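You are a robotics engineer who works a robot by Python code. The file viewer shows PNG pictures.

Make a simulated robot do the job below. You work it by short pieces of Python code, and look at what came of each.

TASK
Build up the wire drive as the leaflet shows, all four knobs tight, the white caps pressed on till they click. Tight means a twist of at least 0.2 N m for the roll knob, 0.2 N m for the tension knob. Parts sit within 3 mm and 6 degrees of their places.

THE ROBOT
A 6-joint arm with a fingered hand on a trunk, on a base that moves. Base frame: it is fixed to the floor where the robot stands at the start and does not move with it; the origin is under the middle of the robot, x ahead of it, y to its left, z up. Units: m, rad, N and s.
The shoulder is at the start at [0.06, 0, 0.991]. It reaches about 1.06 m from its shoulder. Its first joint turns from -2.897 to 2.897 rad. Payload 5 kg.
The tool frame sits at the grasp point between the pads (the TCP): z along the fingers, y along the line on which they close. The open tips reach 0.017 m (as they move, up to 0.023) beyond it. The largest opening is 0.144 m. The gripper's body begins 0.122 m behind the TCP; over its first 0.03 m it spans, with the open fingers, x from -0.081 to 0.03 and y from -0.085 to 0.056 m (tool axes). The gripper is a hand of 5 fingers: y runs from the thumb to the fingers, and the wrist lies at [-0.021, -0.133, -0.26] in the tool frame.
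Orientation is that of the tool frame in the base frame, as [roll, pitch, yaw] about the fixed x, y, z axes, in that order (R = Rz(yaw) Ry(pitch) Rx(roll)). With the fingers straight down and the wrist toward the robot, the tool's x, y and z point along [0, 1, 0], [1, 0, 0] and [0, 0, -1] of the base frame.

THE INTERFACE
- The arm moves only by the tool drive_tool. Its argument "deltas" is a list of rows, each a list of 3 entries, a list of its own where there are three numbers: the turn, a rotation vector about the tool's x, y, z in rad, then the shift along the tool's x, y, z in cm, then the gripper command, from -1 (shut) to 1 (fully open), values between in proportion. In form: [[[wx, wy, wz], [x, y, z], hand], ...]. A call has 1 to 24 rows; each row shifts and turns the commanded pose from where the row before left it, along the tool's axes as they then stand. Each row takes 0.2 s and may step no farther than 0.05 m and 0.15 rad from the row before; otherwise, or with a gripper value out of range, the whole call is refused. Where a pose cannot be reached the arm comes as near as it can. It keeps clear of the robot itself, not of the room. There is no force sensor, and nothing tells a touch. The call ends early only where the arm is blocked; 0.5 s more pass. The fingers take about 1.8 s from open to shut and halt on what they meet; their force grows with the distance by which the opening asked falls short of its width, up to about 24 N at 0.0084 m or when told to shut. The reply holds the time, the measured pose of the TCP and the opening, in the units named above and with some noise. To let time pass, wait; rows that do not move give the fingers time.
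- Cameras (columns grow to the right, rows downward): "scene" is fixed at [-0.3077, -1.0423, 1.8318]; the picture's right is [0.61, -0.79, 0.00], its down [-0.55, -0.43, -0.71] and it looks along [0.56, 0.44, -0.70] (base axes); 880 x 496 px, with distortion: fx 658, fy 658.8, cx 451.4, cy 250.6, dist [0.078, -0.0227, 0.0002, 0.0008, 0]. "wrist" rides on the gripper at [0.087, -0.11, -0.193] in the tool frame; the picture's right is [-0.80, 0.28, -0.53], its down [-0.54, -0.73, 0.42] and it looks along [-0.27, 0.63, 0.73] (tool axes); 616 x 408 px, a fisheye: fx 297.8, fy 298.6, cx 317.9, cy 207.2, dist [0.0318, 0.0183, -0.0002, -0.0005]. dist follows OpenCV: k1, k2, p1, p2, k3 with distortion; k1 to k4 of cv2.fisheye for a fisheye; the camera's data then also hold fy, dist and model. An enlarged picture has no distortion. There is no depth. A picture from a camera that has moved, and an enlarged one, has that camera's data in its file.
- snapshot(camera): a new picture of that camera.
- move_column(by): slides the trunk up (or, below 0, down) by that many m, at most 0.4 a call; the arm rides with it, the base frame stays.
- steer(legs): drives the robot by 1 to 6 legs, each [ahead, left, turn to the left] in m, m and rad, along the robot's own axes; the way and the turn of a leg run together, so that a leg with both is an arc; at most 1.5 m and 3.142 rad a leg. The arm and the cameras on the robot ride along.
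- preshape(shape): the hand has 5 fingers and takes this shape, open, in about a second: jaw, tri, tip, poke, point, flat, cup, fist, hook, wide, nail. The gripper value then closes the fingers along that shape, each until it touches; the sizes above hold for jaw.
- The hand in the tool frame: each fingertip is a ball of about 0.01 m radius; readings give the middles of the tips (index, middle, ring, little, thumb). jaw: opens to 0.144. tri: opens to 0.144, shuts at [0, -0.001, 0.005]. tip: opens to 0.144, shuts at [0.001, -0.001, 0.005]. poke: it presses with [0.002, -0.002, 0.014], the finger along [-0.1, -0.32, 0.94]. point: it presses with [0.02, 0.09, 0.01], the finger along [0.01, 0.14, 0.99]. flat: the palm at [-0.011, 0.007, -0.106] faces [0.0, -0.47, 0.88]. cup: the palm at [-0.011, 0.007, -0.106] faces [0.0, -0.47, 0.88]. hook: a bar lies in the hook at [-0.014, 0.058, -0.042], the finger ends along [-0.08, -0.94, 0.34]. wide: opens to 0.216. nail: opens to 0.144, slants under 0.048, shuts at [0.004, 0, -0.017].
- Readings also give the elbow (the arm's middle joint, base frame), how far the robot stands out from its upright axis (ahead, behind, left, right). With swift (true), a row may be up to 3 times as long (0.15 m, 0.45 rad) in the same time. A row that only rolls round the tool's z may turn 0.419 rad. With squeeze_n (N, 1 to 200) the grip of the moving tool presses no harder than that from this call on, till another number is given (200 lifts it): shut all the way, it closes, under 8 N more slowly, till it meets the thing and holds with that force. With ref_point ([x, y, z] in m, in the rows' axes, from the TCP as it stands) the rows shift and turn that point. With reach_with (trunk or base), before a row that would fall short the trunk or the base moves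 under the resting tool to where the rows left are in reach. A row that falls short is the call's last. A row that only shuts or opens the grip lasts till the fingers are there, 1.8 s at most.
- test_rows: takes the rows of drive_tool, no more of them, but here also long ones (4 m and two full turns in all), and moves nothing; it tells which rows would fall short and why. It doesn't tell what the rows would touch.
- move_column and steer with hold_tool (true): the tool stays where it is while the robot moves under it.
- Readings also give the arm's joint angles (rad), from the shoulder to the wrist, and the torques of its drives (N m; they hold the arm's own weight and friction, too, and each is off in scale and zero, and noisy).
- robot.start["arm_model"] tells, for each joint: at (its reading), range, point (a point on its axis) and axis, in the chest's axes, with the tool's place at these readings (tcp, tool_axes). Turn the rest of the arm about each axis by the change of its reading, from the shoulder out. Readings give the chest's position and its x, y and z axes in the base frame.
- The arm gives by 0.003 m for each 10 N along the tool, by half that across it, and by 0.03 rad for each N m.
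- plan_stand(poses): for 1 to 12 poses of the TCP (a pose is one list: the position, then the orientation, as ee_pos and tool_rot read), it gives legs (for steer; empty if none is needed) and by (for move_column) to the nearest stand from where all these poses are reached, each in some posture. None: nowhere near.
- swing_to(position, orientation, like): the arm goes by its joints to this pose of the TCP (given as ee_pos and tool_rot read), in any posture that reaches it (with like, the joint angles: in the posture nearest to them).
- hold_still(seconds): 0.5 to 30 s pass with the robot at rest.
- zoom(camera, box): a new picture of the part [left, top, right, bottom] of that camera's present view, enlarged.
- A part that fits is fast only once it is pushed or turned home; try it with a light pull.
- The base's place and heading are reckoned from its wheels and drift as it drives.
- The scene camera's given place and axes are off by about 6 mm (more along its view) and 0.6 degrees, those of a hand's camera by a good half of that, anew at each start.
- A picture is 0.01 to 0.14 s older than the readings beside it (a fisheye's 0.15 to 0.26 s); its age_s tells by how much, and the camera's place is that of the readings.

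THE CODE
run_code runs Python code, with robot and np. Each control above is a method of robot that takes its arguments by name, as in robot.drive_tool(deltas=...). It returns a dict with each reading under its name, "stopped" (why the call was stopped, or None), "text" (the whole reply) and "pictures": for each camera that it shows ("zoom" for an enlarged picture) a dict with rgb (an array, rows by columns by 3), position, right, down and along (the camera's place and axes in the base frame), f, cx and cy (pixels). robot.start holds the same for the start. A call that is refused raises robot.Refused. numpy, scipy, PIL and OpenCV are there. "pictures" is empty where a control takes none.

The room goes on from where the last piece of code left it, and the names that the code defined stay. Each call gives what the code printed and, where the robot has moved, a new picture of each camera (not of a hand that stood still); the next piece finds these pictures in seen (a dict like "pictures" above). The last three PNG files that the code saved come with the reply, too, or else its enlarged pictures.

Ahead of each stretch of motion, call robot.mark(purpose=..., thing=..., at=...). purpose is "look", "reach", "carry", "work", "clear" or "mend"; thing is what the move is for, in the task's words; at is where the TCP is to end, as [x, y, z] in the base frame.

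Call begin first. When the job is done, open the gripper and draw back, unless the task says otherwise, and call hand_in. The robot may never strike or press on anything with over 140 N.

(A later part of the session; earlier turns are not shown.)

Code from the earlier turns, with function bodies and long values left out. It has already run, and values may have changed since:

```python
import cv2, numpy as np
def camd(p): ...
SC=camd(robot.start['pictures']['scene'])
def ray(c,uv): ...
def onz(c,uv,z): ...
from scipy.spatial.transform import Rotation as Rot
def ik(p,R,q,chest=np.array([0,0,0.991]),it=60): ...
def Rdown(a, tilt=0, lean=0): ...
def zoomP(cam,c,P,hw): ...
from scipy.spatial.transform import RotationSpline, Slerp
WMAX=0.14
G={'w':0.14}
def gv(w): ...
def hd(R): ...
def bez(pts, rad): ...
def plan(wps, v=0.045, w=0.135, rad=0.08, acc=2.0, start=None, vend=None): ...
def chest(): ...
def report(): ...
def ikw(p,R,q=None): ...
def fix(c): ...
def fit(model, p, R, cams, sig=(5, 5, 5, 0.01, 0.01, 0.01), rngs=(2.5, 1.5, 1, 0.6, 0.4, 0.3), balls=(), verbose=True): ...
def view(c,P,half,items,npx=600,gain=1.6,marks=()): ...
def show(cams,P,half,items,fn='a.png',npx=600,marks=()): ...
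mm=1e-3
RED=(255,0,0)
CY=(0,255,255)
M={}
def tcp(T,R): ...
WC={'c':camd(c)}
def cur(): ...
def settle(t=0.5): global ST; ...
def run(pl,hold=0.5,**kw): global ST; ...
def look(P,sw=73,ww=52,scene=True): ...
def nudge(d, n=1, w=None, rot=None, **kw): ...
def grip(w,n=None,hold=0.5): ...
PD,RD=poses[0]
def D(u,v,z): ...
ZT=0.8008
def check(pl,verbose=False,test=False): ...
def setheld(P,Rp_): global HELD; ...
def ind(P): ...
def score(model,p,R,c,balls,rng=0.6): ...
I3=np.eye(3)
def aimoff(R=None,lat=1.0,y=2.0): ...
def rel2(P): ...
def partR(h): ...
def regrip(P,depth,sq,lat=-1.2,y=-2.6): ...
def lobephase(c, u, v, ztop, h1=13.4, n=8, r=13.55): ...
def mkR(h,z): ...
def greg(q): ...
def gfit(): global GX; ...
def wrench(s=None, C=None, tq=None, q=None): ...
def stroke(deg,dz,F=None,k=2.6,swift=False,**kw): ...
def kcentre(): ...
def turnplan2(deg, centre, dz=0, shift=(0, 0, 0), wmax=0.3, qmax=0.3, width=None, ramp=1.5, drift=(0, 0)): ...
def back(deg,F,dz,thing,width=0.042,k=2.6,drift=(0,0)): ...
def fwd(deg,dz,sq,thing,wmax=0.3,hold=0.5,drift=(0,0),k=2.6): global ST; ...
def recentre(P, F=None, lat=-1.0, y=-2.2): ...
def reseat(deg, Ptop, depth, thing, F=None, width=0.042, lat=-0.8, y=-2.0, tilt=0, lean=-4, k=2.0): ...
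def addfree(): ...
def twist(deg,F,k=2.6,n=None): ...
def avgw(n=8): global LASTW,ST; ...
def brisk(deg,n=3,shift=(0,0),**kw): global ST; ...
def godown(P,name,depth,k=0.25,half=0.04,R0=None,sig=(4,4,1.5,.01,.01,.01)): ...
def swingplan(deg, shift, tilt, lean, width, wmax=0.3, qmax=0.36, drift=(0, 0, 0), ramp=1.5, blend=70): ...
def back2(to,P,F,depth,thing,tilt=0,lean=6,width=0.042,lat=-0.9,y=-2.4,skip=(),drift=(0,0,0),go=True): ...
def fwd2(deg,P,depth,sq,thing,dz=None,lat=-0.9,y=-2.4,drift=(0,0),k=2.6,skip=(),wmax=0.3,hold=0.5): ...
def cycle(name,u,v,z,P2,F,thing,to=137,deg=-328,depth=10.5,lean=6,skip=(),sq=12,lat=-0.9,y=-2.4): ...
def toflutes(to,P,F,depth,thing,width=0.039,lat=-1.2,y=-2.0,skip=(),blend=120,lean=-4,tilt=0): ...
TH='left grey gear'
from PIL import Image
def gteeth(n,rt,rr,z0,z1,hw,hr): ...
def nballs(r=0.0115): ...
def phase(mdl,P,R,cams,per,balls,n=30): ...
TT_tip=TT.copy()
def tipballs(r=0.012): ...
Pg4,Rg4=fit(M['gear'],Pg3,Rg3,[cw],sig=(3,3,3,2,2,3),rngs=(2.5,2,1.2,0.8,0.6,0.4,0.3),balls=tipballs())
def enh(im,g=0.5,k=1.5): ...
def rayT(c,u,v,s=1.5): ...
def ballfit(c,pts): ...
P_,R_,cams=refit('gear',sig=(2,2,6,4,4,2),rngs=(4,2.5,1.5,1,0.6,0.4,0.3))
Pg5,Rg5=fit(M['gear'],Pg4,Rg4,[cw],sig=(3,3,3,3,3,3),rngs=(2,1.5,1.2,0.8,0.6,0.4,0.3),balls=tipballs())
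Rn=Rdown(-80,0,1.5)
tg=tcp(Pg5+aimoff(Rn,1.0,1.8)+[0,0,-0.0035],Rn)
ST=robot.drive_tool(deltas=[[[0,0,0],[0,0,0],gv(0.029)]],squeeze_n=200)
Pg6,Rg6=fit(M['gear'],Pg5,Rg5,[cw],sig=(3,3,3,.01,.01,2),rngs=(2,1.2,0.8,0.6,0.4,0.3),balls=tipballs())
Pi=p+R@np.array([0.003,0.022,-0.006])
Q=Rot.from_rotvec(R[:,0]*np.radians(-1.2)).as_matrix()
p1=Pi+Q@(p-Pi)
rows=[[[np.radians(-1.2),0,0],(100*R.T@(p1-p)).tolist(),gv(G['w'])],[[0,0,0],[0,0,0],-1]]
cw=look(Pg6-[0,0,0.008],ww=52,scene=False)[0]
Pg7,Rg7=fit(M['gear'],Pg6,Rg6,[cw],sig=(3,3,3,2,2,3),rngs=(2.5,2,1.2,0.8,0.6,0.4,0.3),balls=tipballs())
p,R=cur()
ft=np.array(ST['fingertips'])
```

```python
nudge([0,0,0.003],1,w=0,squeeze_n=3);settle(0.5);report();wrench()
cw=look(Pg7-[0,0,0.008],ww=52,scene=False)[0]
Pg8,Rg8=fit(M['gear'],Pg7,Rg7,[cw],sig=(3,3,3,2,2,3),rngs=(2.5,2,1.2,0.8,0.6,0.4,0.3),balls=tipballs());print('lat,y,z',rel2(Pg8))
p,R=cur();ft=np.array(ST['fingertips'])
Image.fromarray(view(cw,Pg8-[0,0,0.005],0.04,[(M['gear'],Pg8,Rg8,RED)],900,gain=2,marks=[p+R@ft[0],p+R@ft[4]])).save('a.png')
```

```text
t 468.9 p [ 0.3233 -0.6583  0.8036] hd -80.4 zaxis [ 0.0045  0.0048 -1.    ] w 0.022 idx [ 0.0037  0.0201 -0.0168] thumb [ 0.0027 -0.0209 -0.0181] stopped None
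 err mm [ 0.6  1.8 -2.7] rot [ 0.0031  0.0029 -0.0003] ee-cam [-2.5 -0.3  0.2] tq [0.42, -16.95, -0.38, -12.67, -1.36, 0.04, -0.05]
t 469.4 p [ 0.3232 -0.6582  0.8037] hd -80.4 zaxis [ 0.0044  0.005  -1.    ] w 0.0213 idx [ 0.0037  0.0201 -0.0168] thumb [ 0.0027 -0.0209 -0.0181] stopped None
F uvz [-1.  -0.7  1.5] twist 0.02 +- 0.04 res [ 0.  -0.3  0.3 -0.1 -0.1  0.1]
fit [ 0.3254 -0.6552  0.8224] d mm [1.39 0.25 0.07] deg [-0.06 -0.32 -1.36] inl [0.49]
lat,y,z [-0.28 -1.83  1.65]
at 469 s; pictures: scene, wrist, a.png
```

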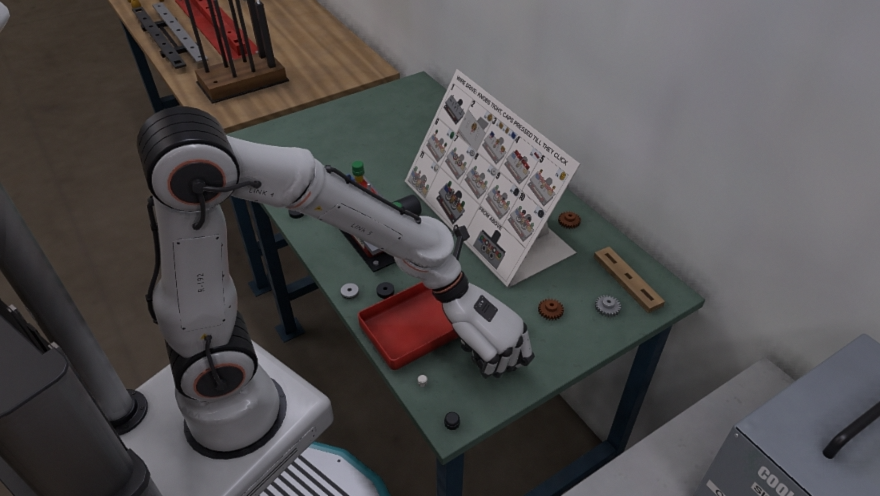

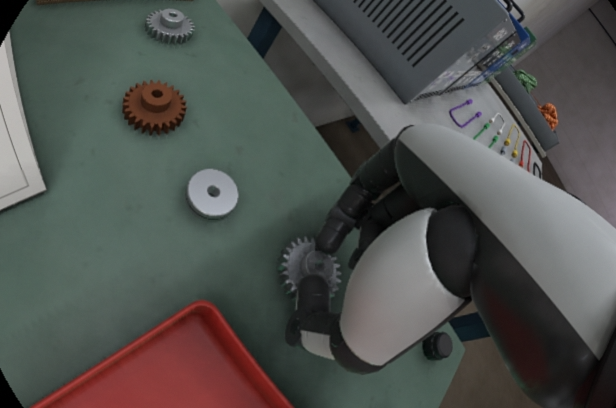

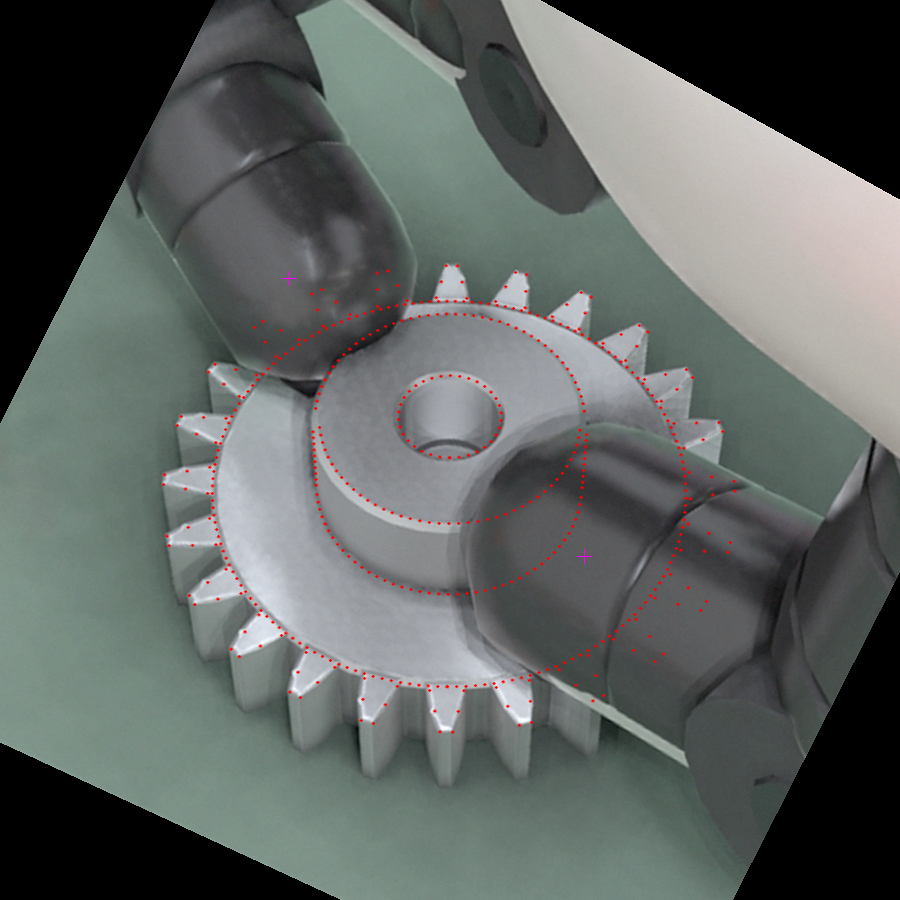

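```python
nudge([0,0,-0.0018],1,w=0,hold=0,squeeze_n=3);wrench()
grip(0,20,hold=0.5);wrench()
cw=look(Pg8-[0,0,0.008],ww=52,scene=False)[0]
Pg9,Rg9=fit(M['gear'],Pg8,Rg8,[cw],sig=(3,3,3,2,2,3),rngs=(2.5,2,1.2,0.8,0.6,0.4,0.3),balls=tipballs());print('lat,y,z',rel2(Pg9));setheld(Pg9,Rg9)
robot.mark(purpose='carry',thing=TH,at=list(map(float,D(-36.58,0,5))))
nudge([0,0,0.009],2,hold=0.5);wrench()
c2=look(Pg9,ww=52,scene=False)[0];p,R=cur();ft=np.array(ST['fingertips'])
res=[]
for dz in (0,2,4,6,8):
    Pq,Rq=fit(M['gear'],Pg9+[0,0,dz*mm],Rg9,[c2],sig=(3,3,3,4,4,3),rngs=(2,1.5,1.2,0.8,0.6,0.4,0.3),balls=tipballs(),verbose=False);res.append((score(M['gear'],Pq,Rq,c2,tipballs()),Pq,Rq))
_,P_,R_=max(res,key=lambda r:r[0]);print([round(r[0]) for r in res],P_,rel2(P_),R_[:,2])
Image.fromarray(np.hstack([view(cw,Pg9-[0,0,0.005],0.04,[(M['gear'],Pg9,Rg9,RED)],800,gain=2),view(c2,P_-[0,0,0.005],0.04,[(M['gear'],P_,R_,RED)],800,gain=2)])).save('a.png')
```

```text
t 469.7 p [ 0.3232 -0.6587  0.8031] hd -80.3 zaxis [ 0.0058  0.0045 -1.    ] w 0.0219 idx [ 0.0037  0.0201 -0.0168] thumb [ 0.0027 -0.0209 -0.0181] stopped None
 err mm [-0.  -0.5  1.2] rot [-0.0005 -0.0014  0.0002] ee-cam [-2.5 -0.2  0.1] tq [0.48, -15.28, -0.35, -11.08, -1.34, 0.1, -0.07]
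F uvz [-1.8 -1.5  6.2] twist -0.04 +- 0.04 res [ 0.   0.4 -0.5  0.3  0.1 -0.2]
t 470.9 p [ 0.3247 -0.6588  0.8026] hd -80.3 zaxis [ 0.006   0.0012 -1.    ] w 0.0195 idx [ 0.0041  0.0192 -0.0177] thumb [ 0.0033 -0.0196 -0.0193] stopped None
 err mm [ 1.5 -0.2 -0.5] rot [-0.0033 -0.0002  0.0004] ee-cam [-4.1  0.   0.6] tq [0.65, -15.86, -0.42, -11.27, -1.4, 0.19, -0.01]
F uvz [-2.1 -1.5  5.4] twist 0.01 +- 0.04 res [-0.  0.  0. -0.  0.  0.]
fit [ 0.327  -0.6561  0.8214] d mm [ 1.63 -0.9  -0.92] deg [0.03 0.24 0.01] inl [0.49]
lat,y,z [-0.15 -1.51  1.88]
t 472.0 p [ 0.3245 -0.6586  0.8092] hd -80.4 zaxis [ 0.0032  0.0051 -1.    ] w 0.016 idx [ 0.0033  0.0186 -0.0157] thumb [ 0.003  -0.0185 -0.018 ] stopped None
 err mm [-0.1  0.2 -2.4] rot [ 0.0039  0.0028 -0.0007] ee-cam [-2.9 -0.3  1.2] tq [0.29, -18.46, -0.76, -13.34, -1.47, -0.01, -0.04]
F uvz [-0.4 -0.3 -0.5] twist -0.04 +- 0.04 res [ 1.2 -0.5 -0.8  1.5 -0.6 -0.7]
[216, 232, 234, 229, 125] [ 0.3273 -0.6558  0.8242] [ 0.29 -1.65 -1.99] [0.0329 0.1217 0.992 ]
at 472 s; pictures: scene, wrist, a.png
```

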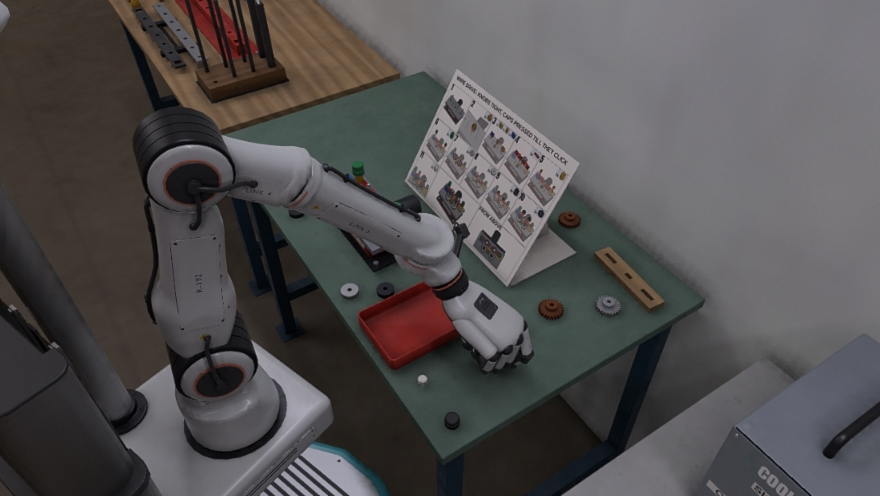

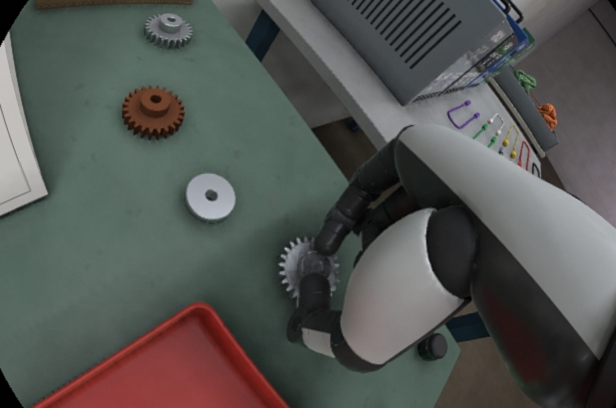

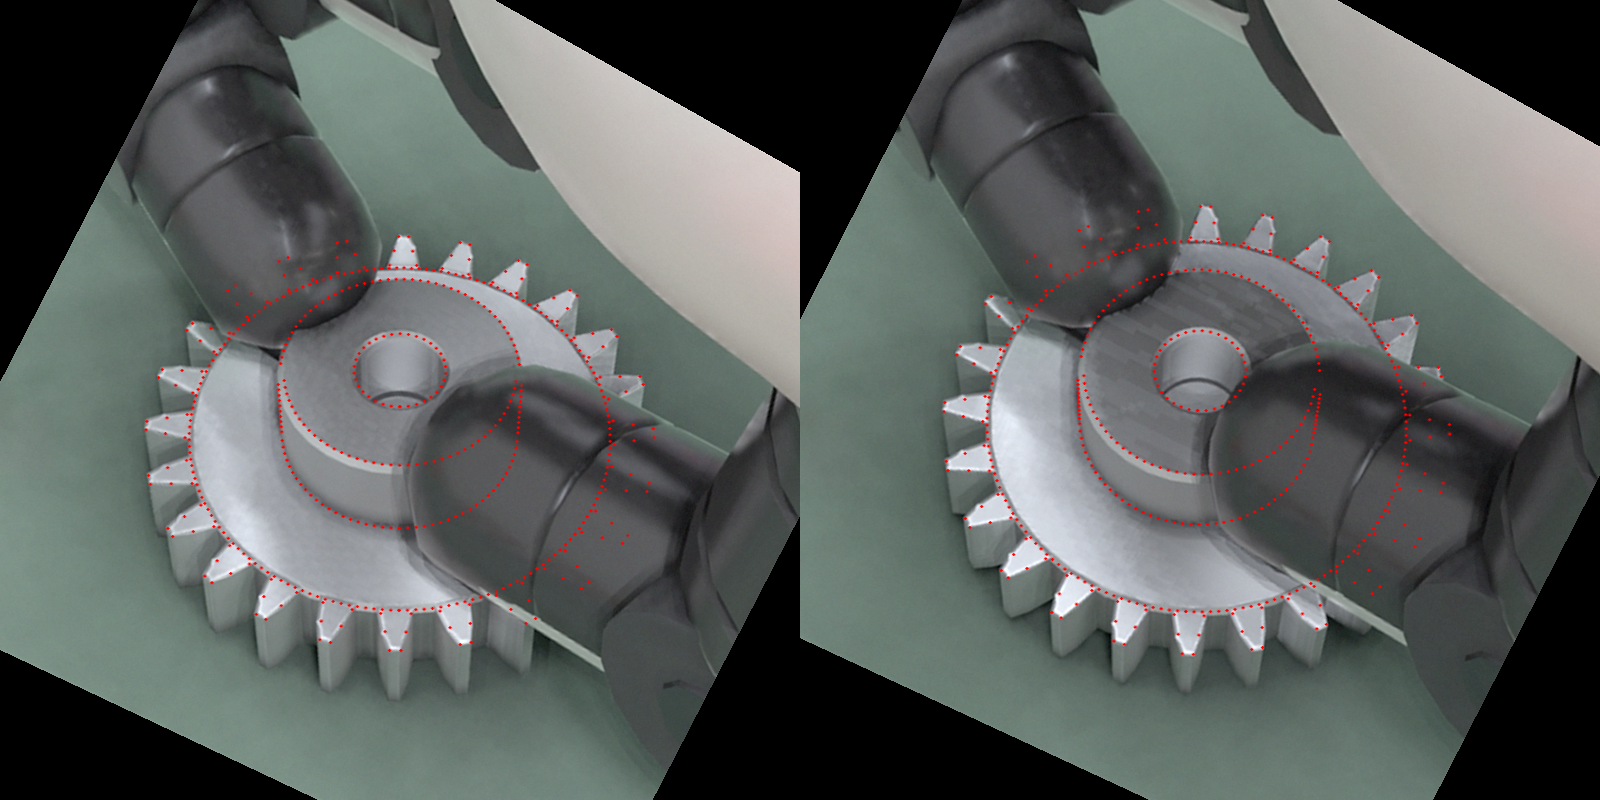

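```python
w=fix(robot.snapshot(camera='wrist')['pictures']['wrist']);s=fix(robot.snapshot(camera='scene')['pictures']['scene'])
Image.fromarray(enh(w['rgb'],0.7,1.2)).resize((1232,816),Image.LANCZOS).save('w.png')
z=fix(robot.zoom(camera='scene',box=[440,248,880,496])['pictures']['zoom']);Image.fromarray(enh(z['rgb'],0.7,1.2)).resize((1760,992),Image.LANCZOS).save('z.png');print(z['rgb'].shape)
zs=z;wn=w
```

```text
(497, 880, 3)
at 472 s; pictures: w.png, z.png
```

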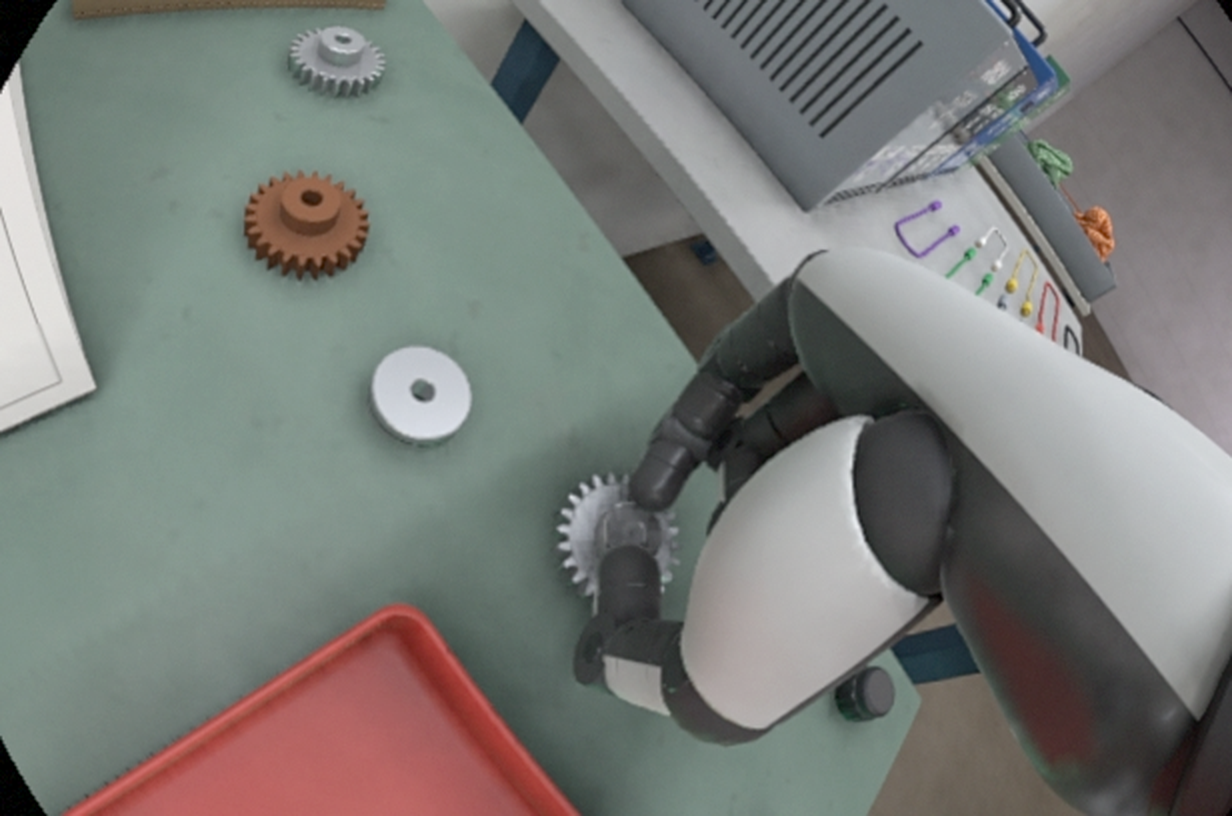

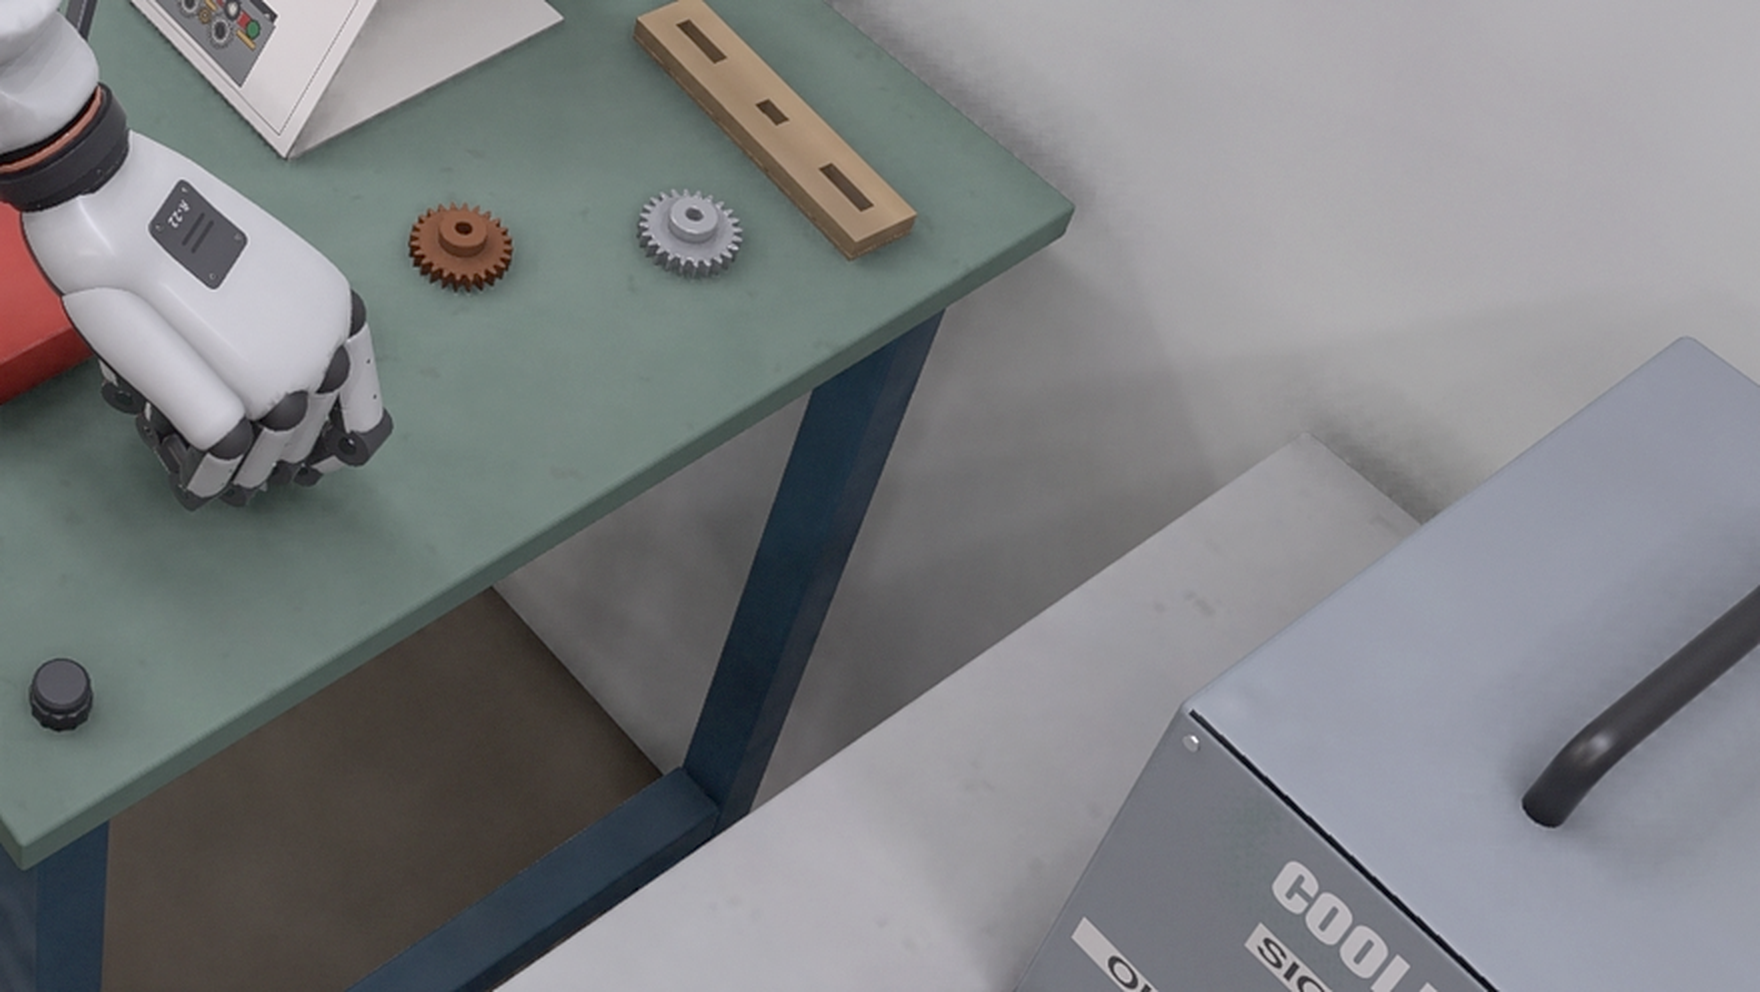

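```python
def px2(u,v): return [(u+0.5)/2-0.5,(v+0.5)/2-0.5]
for q in ((22,845),(1072,207),(560,520)): P=onz(zs,np.array([px2(*q)]),ZT);print('scene edge',P,ind(P).round(1))
for q in ((425,0),(560,170),(695,365),(920,697)): P=onz(wn,np.array([px2(*q)]),ZT);print('wrist edge',P,ind(P).round(1))
def tri2(c1,q1,c2,q2):
    d1=ray(c1,np.array([q1]))[0];d2=ray(c2,np.array([q2]))[0];t=np.linalg.lstsq(np.c_[d1,-d2],c2['position']-c1['position'],rcond=None)[0];a=c1['position']+d1*t[0];b=c2['position']+d2*t[1];return (a+b)/2,np.linalg.norm(a-b)
P,e=tri2(zs,px2(1187,707),wn,px2(1015,35));print('box top corner',P,e,ind(P).round())
S0=np.array([-0.048,-0.376])
for u,v in ((527,36),(527,300)):
    for h in (10,25,35,45,60,72):
        R_=Rdown(h,0,-6);q,e=ikw(D(u,v,-62)-R_@TT_tip,R_)[:2];print(u,v,h,np.round(q,2),round(float(e),4))
```

```text
scene edge [ 0.1128 -0.705   0.8008] [ 551.2 -150.4  -68.4]
scene edge [ 0.7248 -0.9079  0.8008] [552.3 494.3 -67. ]
scene edge [ 0.394  -0.799   0.8008] [552.5 146.  -67.8]
wrist edge [ 0.6248 -0.8742  0.8008] [551.6 388.8 -67.2]
wrist edge [ 0.4612 -0.8211  0.8008] [552.4 216.8 -67.6]
wrist edge [ 0.3349 -0.7733  0.8008] [546.5  81.9 -67.9]
wrist edge [ 0.1177 -0.7026  0.8008] [ 547.5 -146.6  -68.4]
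box top corner [ 0.3113 -1.061   1.0204] 0.00018433778857887561 [827. 149. 152.]
527 36 10 [ 1.14  0.29  0.    2.06  0.75  1.03 -2.32] 0.0
527 36 25 [ 1.14  0.39  0.    1.92  0.55  1.25 -2.47] 0.0
527 36 35 [ 1.13  0.45  0.    1.82  0.42  1.39 -2.58] 0.0
527 36 45 [ 1.11  0.51  0.    1.73  0.29  1.53 -2.7 ] 0.0
527 36 60 [ 1.07  0.6   0.    1.59  0.1   1.73 -2.89] 0.0
527 36 72 [ 1.03  0.66  0.    1.49 -0.06  1.88 -3.  ] 0.0163
527 300 10 [ 0.85  0.81  0.    1.23  0.6   1.01 -1.8 ] 0.0
527 300 25 [ 0.86  0.95  0.    0.99  0.44  1.33 -2.01] 0.0
527 300 35 [ 0.87  1.07  0.    0.77  0.32  1.56 -2.15] 0.0
527 300 45 [ 0.86  1.29  0.    0.36  0.14  1.9  -2.29] 0.0
527 300 60 [ 0.84  1.34  0.    0.28 -0.02  2.14 -2.56] 0.0358
527 300 72 [ 0.82  1.47  0.    0.03 -0.21  2.44 -2.81] 0.0582
at 472 s; pictures: none, as the robot has not moved
```

```python
p,R=cur();g=ind(Pg9);print(g)
du=537.5-g[0]
p1=p+[0,0,-0.0045];p2=p1+RD@np.array([du,0,0])*mm;p2[2]=p1[2]
robot.mark(purpose='mend',thing=TH,at=list(map(float,p2)))
nudge([0,0,-0.0045],1,w=0,hold=0,squeeze_n=4);wrench()
pl=plan([(p2,R,0)],v=0.016,acc=2);check(pl);run(pl);wrench()
P0=Pg9+RD@np.array([du,0,0])*mm;P0[2]=0.8213
cw=look(P0-[0,0,0.008],ww=60,scene=False)[0]
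PgE,RgE=fit(M['gearH'],P0,I3,[cw],sig=(4,4,1,1,1,.01),rngs=(4,3,2,1.2,0.8,0.6,0.4),balls=tipballs());print('lat,y,z',rel2(PgE),ind(PgE))
edge=[('l',np.array([552,-50,-68.1])*mm,np.array([552,150,-68.1])*mm)]
Image.fromarray(np.hstack([view(cw,PgE-[0,0,0.005],0.05,[(M['gearH'],PgE,RgE,RED),(edge,PD,RD,CY)],800,gain=2),view(fix(zoomP('scene',fix(SC),PgE,73)),PgE,0.07,[(edge,PD,RD,CY)],800)])).save('a.png')
```

```text
[437.6794  37.5743 -47.6171]
t 472.7 p [ 0.3239 -0.6592  0.8074] hd -80.3 zaxis [ 0.0052  0.0039 -1.    ] w 0.0176 idx [ 0.0033  0.0186 -0.0157] thumb [ 0.003  -0.0185 -0.018 ] stopped None
 err mm [-0.6 -0.6  2.7] rot [-0.0013 -0.002   0.0016] ee-cam [-2.5  1.2 -0.4] tq [-0.41, -16.24, -0.31, -11.48, -1.23, 0.03, -0.09]
F uvz [0.7 0.2 2.9] twist -0.04 +- 0.04 res [-0.2  0.6 -0.4  0.1  0.2 -0.1]
rows 9 ikerr 0.0000 maxdq 0.04 sv 0.057 q4 2.27..2.35 q [ 0.71  0.12  0.    2.27 -1.19  0.52  1.47] leaf ('tip', np.float64(0.177))
t 475.3 p [ 0.2918 -0.7526  0.8072] hd -80.2 zaxis [ 0.0073  0.003  -1.    ] w 0.0187 idx [ 0.0042  0.018  -0.0169] thumb [ 0.004  -0.0201 -0.0187] stopped None
 err mm [-1.5  0.8  2.6] rot [-0.0021 -0.0041  0.0023] ee-cam [-0.9  0.7 -0.3] tq [1.05, -15.6, -0.59, -9.95, -1.18, 0.44, -0.09]
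F uvz [-2.8  0.3  8.3] twist 0.04 +- 0.04 res [-1.2  0.7  0.2 -1.6  0.8  0.6]
fit [ 0.2954 -0.7496  0.8217] d mm [-0.34  1.3   0.36] deg [ 0.1  -0.45  0.  ] inl [0.46]
lat,y,z [ 1.15 -1.58 -2.61] [536.3736  36.8467 -47.1957]
at 475 s; pictures: scene, wrist, a.png
```

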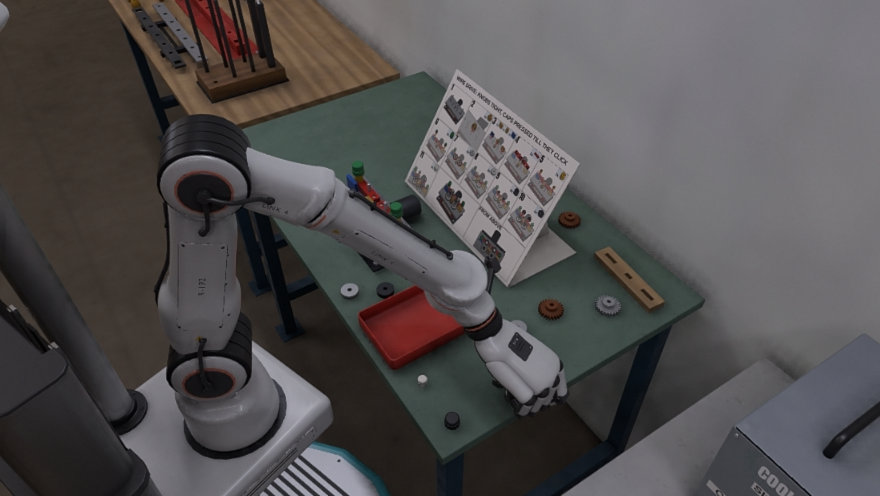

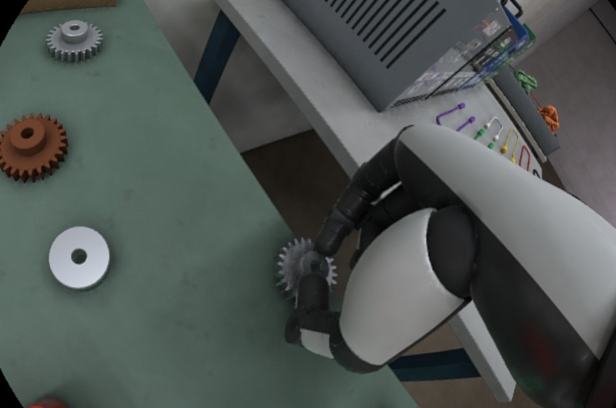

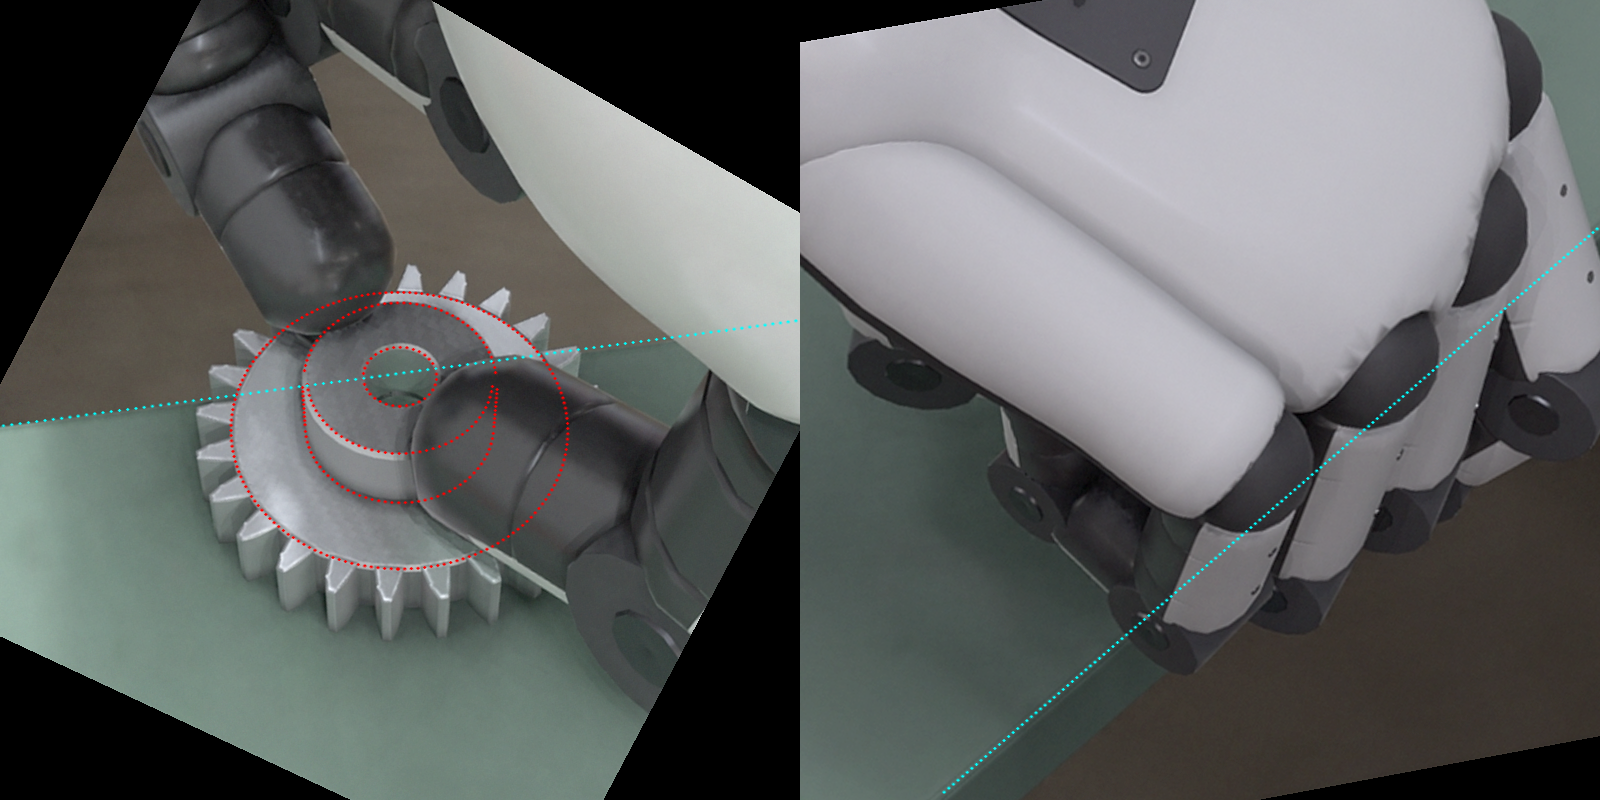

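```python
p,R=cur();Ph=PgE.copy()
for ln in (0,8,14):
    wps=[(p+[0,0,0.022],R,0.03)]
    for h,l,z in ((-60,ln*0.7,0.05),(-30,ln,0.06),(0,ln*0.6,0.06),(33,-6,0.05)):
        R_=Rdown(h,0,l);wps.append((Ph+[0,0,z]-R_@TT_tip,R_,0.034))
    pl=plan(wps,v=0.03,w=0.14,rad=0.015);check(pl)
```

```text
rows 17 ikerr 0.0000 maxdq 0.51 sv 0.039 q4 1.77..2.27 q [ 1.14  0.36  0.    1.77  0.35  1.5  -2.5 ] leaf ('cam', np.float64(0.207))
rows 18 ikerr 0.0000 maxdq 0.41 sv 0.056 q4 1.77..2.27 q [ 1.14  0.36  0.    1.77  0.35  1.5  -2.5 ] leaf ('cam', np.float64(0.207))
rows 18 ikerr 0.0000 maxdq 0.42 sv 0.058 q4 1.77..2.27 q [ 1.14  0.36  0.    1.77  0.35  1.5  -2.5 ] leaf ('cam', np.float64(0.207))
at 475 s; pictures: none, as the robot has not moved
```

```python
def planq(wps,v=0.045,w=0.14,rad=0.08,acc=2.0,qmax=0.3):
    # like plan, with rows spaced so that no joint has to hurry
    p0,R0=cur();Ps=[p0];Rs=[R0];Ws=[G['w']]
    for p,R,wd in wps:
        Ps.append(Ps[-1] if p is None else np.array(p,float));Rs.append(Rs[-1] if R is None else R);Ws.append(Ws[-1] if wd is None else wd)
    P,u=bez(Ps,rad);sl=Slerp(np.arange(len(Rs)),Rot.from_matrix(np.array(Rs)));RR=sl(u)
    dt=np.maximum(np.linalg.norm(np.diff(P,axis=0),axis=1)/v,(RR[:-1].inv()*RR[1:]).magnitude()/w)+1e-9
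    s=np.r_[0,np.cumsum(dt)];sd=np.linspace(0,s[-1],int(s[-1]*4)+3);ud=np.interp(sd,s,u);Pd=np.stack([np.interp(sd,s,P[:,k]) for k in range(3)],1);Rd=sl(np.clip(ud,0,len(Rs)-1)).as_matrix()
    cp,cR=chest();q=np.array(ST['joint angles']);c=[0]
    for i in range(len(sd)):
        q2,e,sv=ik(cR.T@(Pd[i]-cp),cR.T@Rd[i],q,np.zeros(3))
        if i: c.append(max(sd[1],np.abs(q2-q).max()/qmax))
        q=q2
    s=np.cumsum(c);T=s[-1];n=max(2,int(np.ceil(T+acc)));k=np.arange(n)+0.5;sp=np.minimum(1,np.minimum(k,n-k)/max(acc,1e-6));ss=np.r_[0,np.cumsum(sp/sp.sum()*T)]
    uu=np.interp(ss,s,ud);PP=np.stack([np.interp(ss,s,Pd[:,k]) for k in range(3)],1);RM=sl(np.clip(uu,0,len(Rs)-1)).as_matrix();WW=np.interp(uu,np.arange(len(Ws)),Ws)
    rows=[[Rot.from_matrix(RM[i].T@RM[i+1]).as_rotvec().round(6).tolist(),(100*RM[i].T@(PP[i+1]-PP[i])).round(4).tolist(),gv(WW[i+1])] for i in range(n)]
    return dict(rows=rows,P=PP,R=RM,w=Ws[-1])
robot.mark(purpose='mend',thing=TH,at=list(map(float,PgE+[0,0,0.04])))
p,R=cur()
ST=robot.drive_tool(deltas=[[[0,0,0],(100*R.T@np.array([0,0,0.002])).tolist(),gv(0.03)],[[0,0,0],[0,0,0],gv(0.03)]],squeeze_n=200);G['w']=0.03
WC['c']=camd(robot.snapshot(camera='wrist')['pictures']['wrist']);p,R=cur()
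wps=[(p+[0,0,0.022],R,0.03)]
for h,l,z in ((-60,5,0.045),(-30,8,0.05),(0,4,0.05),(33,-6,0.042)):
    R_=Rdown(h,0,l);wps.append((PgE+[0,0,z]-R_@TT_tip,R_,0.04))
pl=planq(wps,v=0.025,w=0.14,rad=0.015);check(pl);run(pl,hold=0)
ST=robot.preshape(shape='tip');TT=TT_tip.copy();G['w']=WMAX;settle();report()
cams=look(PgE-[0,0,0.008],ww=60)
PgF,RgF=fit(M['gearH'],PgE,I3,cams[:1],sig=(4,4,1,.01,.01,.01),rngs=(4,3,2,1.2,0.8,0.6,0.4),balls=tipballs())
RgF=phase(M['gear'][6:],PgF,RgF,cams[:1],15,tipballs(),15)
PgF,RgF=fit(M['gear'],PgF,RgF,cams[:1],sig=(2,2,2,.01,.01,3),rngs=(0.8,0.6,0.4,0.3),balls=tipballs());print(ind(PgF),rel2(PgF))
show(cams,PgF-[0,0,0.008],0.06,[(M['gear'],PgF,RgF,RED),(edge,PD,RD,CY)],npx=800)
```

```text
rows 19 ikerr 0.0000 maxdq 0.29 sv 0.055 q4 1.78..2.27 q [ 1.14  0.37  0.    1.78  0.36  1.48 -2.51] leaf ('cam', np.float64(0.205))
t 481.2 p [ 0.2954 -0.7499  0.8677] hd 33.1 zaxis [ 0.0844  0.0504 -0.9952] w 0.0392 idx [ 0.002   0.0311 -0.0158] thumb [ 0.0019 -0.0323 -0.0185] stopped None
 err mm [-0.8  0.1 -0.9] rot [-0.0067  0.0033  0.0012] ee-cam [-0.7 -1.7  0.4] tq [0.2, -26.67, -0.99, -12.57, 1.94, 1.8, -0.09]
t 482.6 p [ 0.2954 -0.7499  0.8675] hd 33.1 zaxis [ 0.084   0.051  -0.9952] w 0.1354 idx [-0.0001  0.0776  0.0046] thumb [-0.0001 -0.0828  0.0036] stopped None
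fit [ 0.2942 -0.7506  0.8205] d mm [-1.19 -1.   -1.17] deg [0. 0. 0.] inl [0.68]
phase 13.0 [41 34 38 30 39 45 44 49 51 30 39 35 40 85 77]
fit [ 0.2944 -0.7506  0.8202] d mm [ 0.19 -0.01 -0.3 ] deg [ 0.  -0.   0.2] inl [0.63]
[537.6538  36.2221 -48.6624] [ -0.74  -0.75 -42.43]
at 484 s; pictures: scene, wrist, a.png
```

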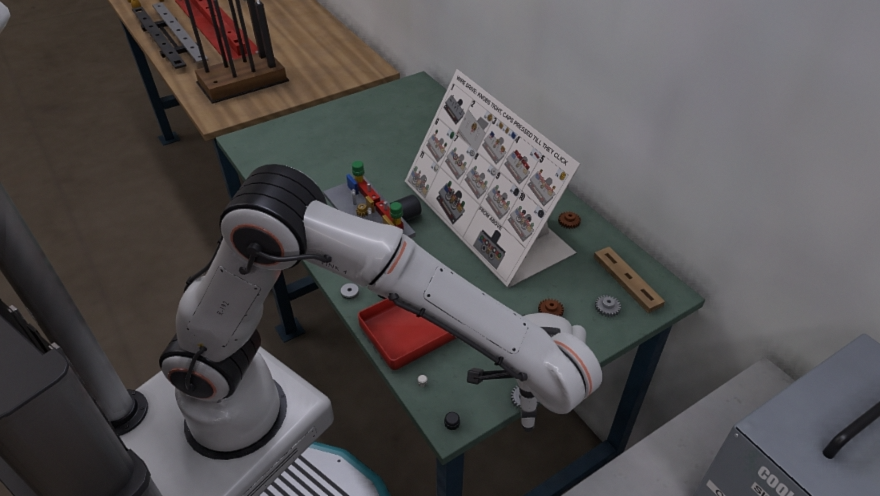

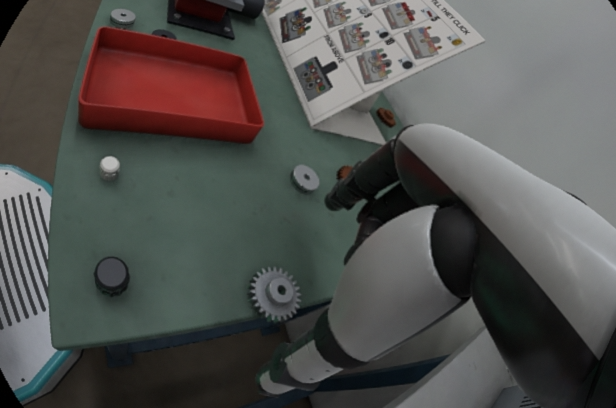

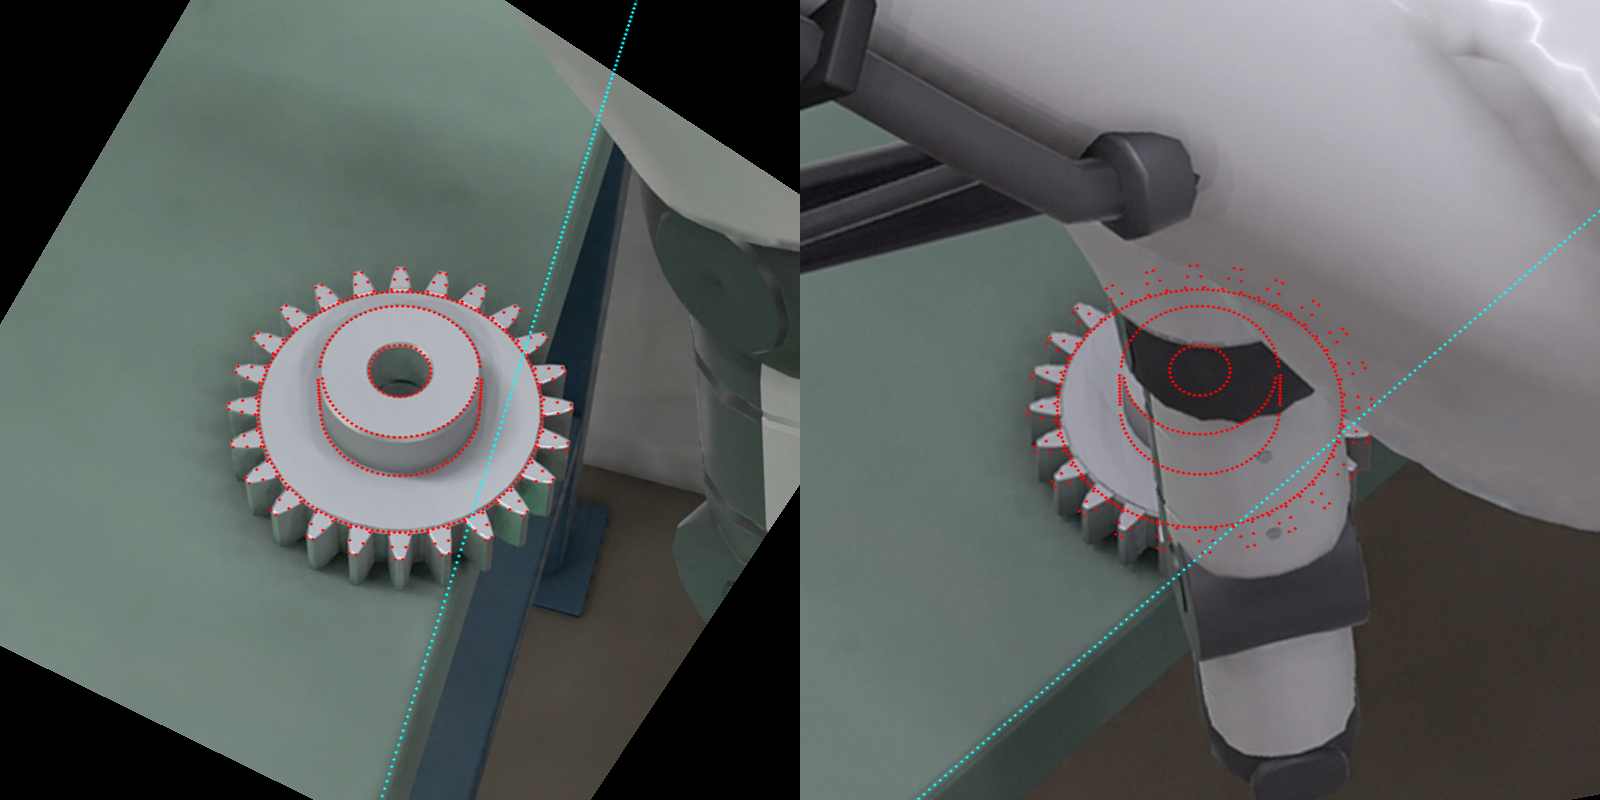

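```python
cp_=fix(zoomP('scene',fix(SC),D(0,0,10),73))
Pp,Rp=fit(M['pinion'],D(0,0,19.8),RD,[cp_],sig=(.5,.5,1,.01,.01,.01),rngs=(1.5,1,0.6,0.4))
Rp=phase(M['pinionT'][4:],Pp,RD,[cp_],30,[],30)
Pp,Rp=fit(M['pinionT'],Pp,Rp,[cp_],sig=(.5,.5,1,.01,.01,3),rngs=(0.8,0.6,0.4));print('pinion phase',hd(Rp)-hd(RD),ind(Pp))
pv=view(cp_,Pp-[0,0,0.008],0.035,[(M['pinionT'],Pp,Rp,RED)],800)
Rn=Rdown(35.7,0,-6);tg=tcp(PgF+aimoff(Rn,1.0,2.0)+[0,0,-0.020+0.0075],Rn)
robot.mark(purpose='reach',thing=TH,at=list(map(float,tg)))
p,R=cur();pl=plan([(tg+[0,0,0.025],Rn,0.064),(tg,Rn,0.062)],v=0.01,rad=0.01,acc=1);check(pl);run(pl);wrench()
cw=look(PgF-[0,0,0.008],ww=60,scene=False)[0]
PgG,RgG=fit(M['gear'],PgF,RgF,[cw],sig=(3,3,3,.01,.01,2),rngs=(2,1.2,0.8,0.6,0.4,0.3),balls=tipballs());print('lat,y,z',rel2(PgG))
p,R=cur();ft=np.array(ST['fingertips']);cs=fix(zoomP('scene',fix(SC),PgG,73))
Image.fromarray(np.hstack([pv,view(cw,PgG-[0,0,0.012],0.055,[(M['gear'],PgG,RgG,RED)],800,gain=2,marks=[p+R@ft[0],p+R@ft[4]]),view(cs,PgG-[0,0,0.012],0.06,[],800,marks=[p+R@ft[0],p+R@ft[4]])])).save('a.png')
```

```text
fit [ 0.4281 -0.2285  0.8899] d mm [-0.34  0.33  0.01] deg [-0.  0.  0.] inl [0.55]
phase 24.0 [ 62  58  48  50  46  37  29  37  47  48  37  29  40  55  58  54  48  56  65  69  57  44  58  97 124 108  67  42  44  57]
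fit [ 0.4282 -0.2285  0.8899] d mm [ 0.01  0.04 -0.04] deg [-0.    0.    0.25] inl [0.67]
pinion phase 24.248659340382176 [-0.2524 -0.4294 19.7655]
rows 7 ikerr 0.0000 maxdq 0.02 sv 0.121 q4 1.78..1.80 q [ 1.14  0.47  0.    1.8   0.4   1.41 -2.59] leaf ('idx', np.float64(0.222))
t 489.4 p [ 0.2967 -0.7497  0.8135] hd 35.5 zaxis [ 0.0871  0.064  -0.9941] w 0.0627 idx [-0.0001  0.0421  0.005 ] thumb [-0.0008 -0.043   0.0039] stopped None
 err mm [ 0.5 -0.7  0.9] rot [ 0.0034 -0.002  -0.0036] ee-cam [-1.9 -0.5  1.1] tq [-0.13, -28.01, -0.76, -11.79, 1.73, 2.02, -0.02]
F uvz [ 0.1 -0.   0. ] twist -0.03 +- 0.05 res [ 0.  -0.8  0.6  0.1 -0.2 -0.1]
fit [ 0.2959 -0.7517  0.8203] d mm [ 1.53 -1.13  0.08] deg [ 0.    0.   -0.09] inl [0.67]
lat,y,z [-1.95 -1.37 11.68]
at 489 s; pictures: scene, wrist
```

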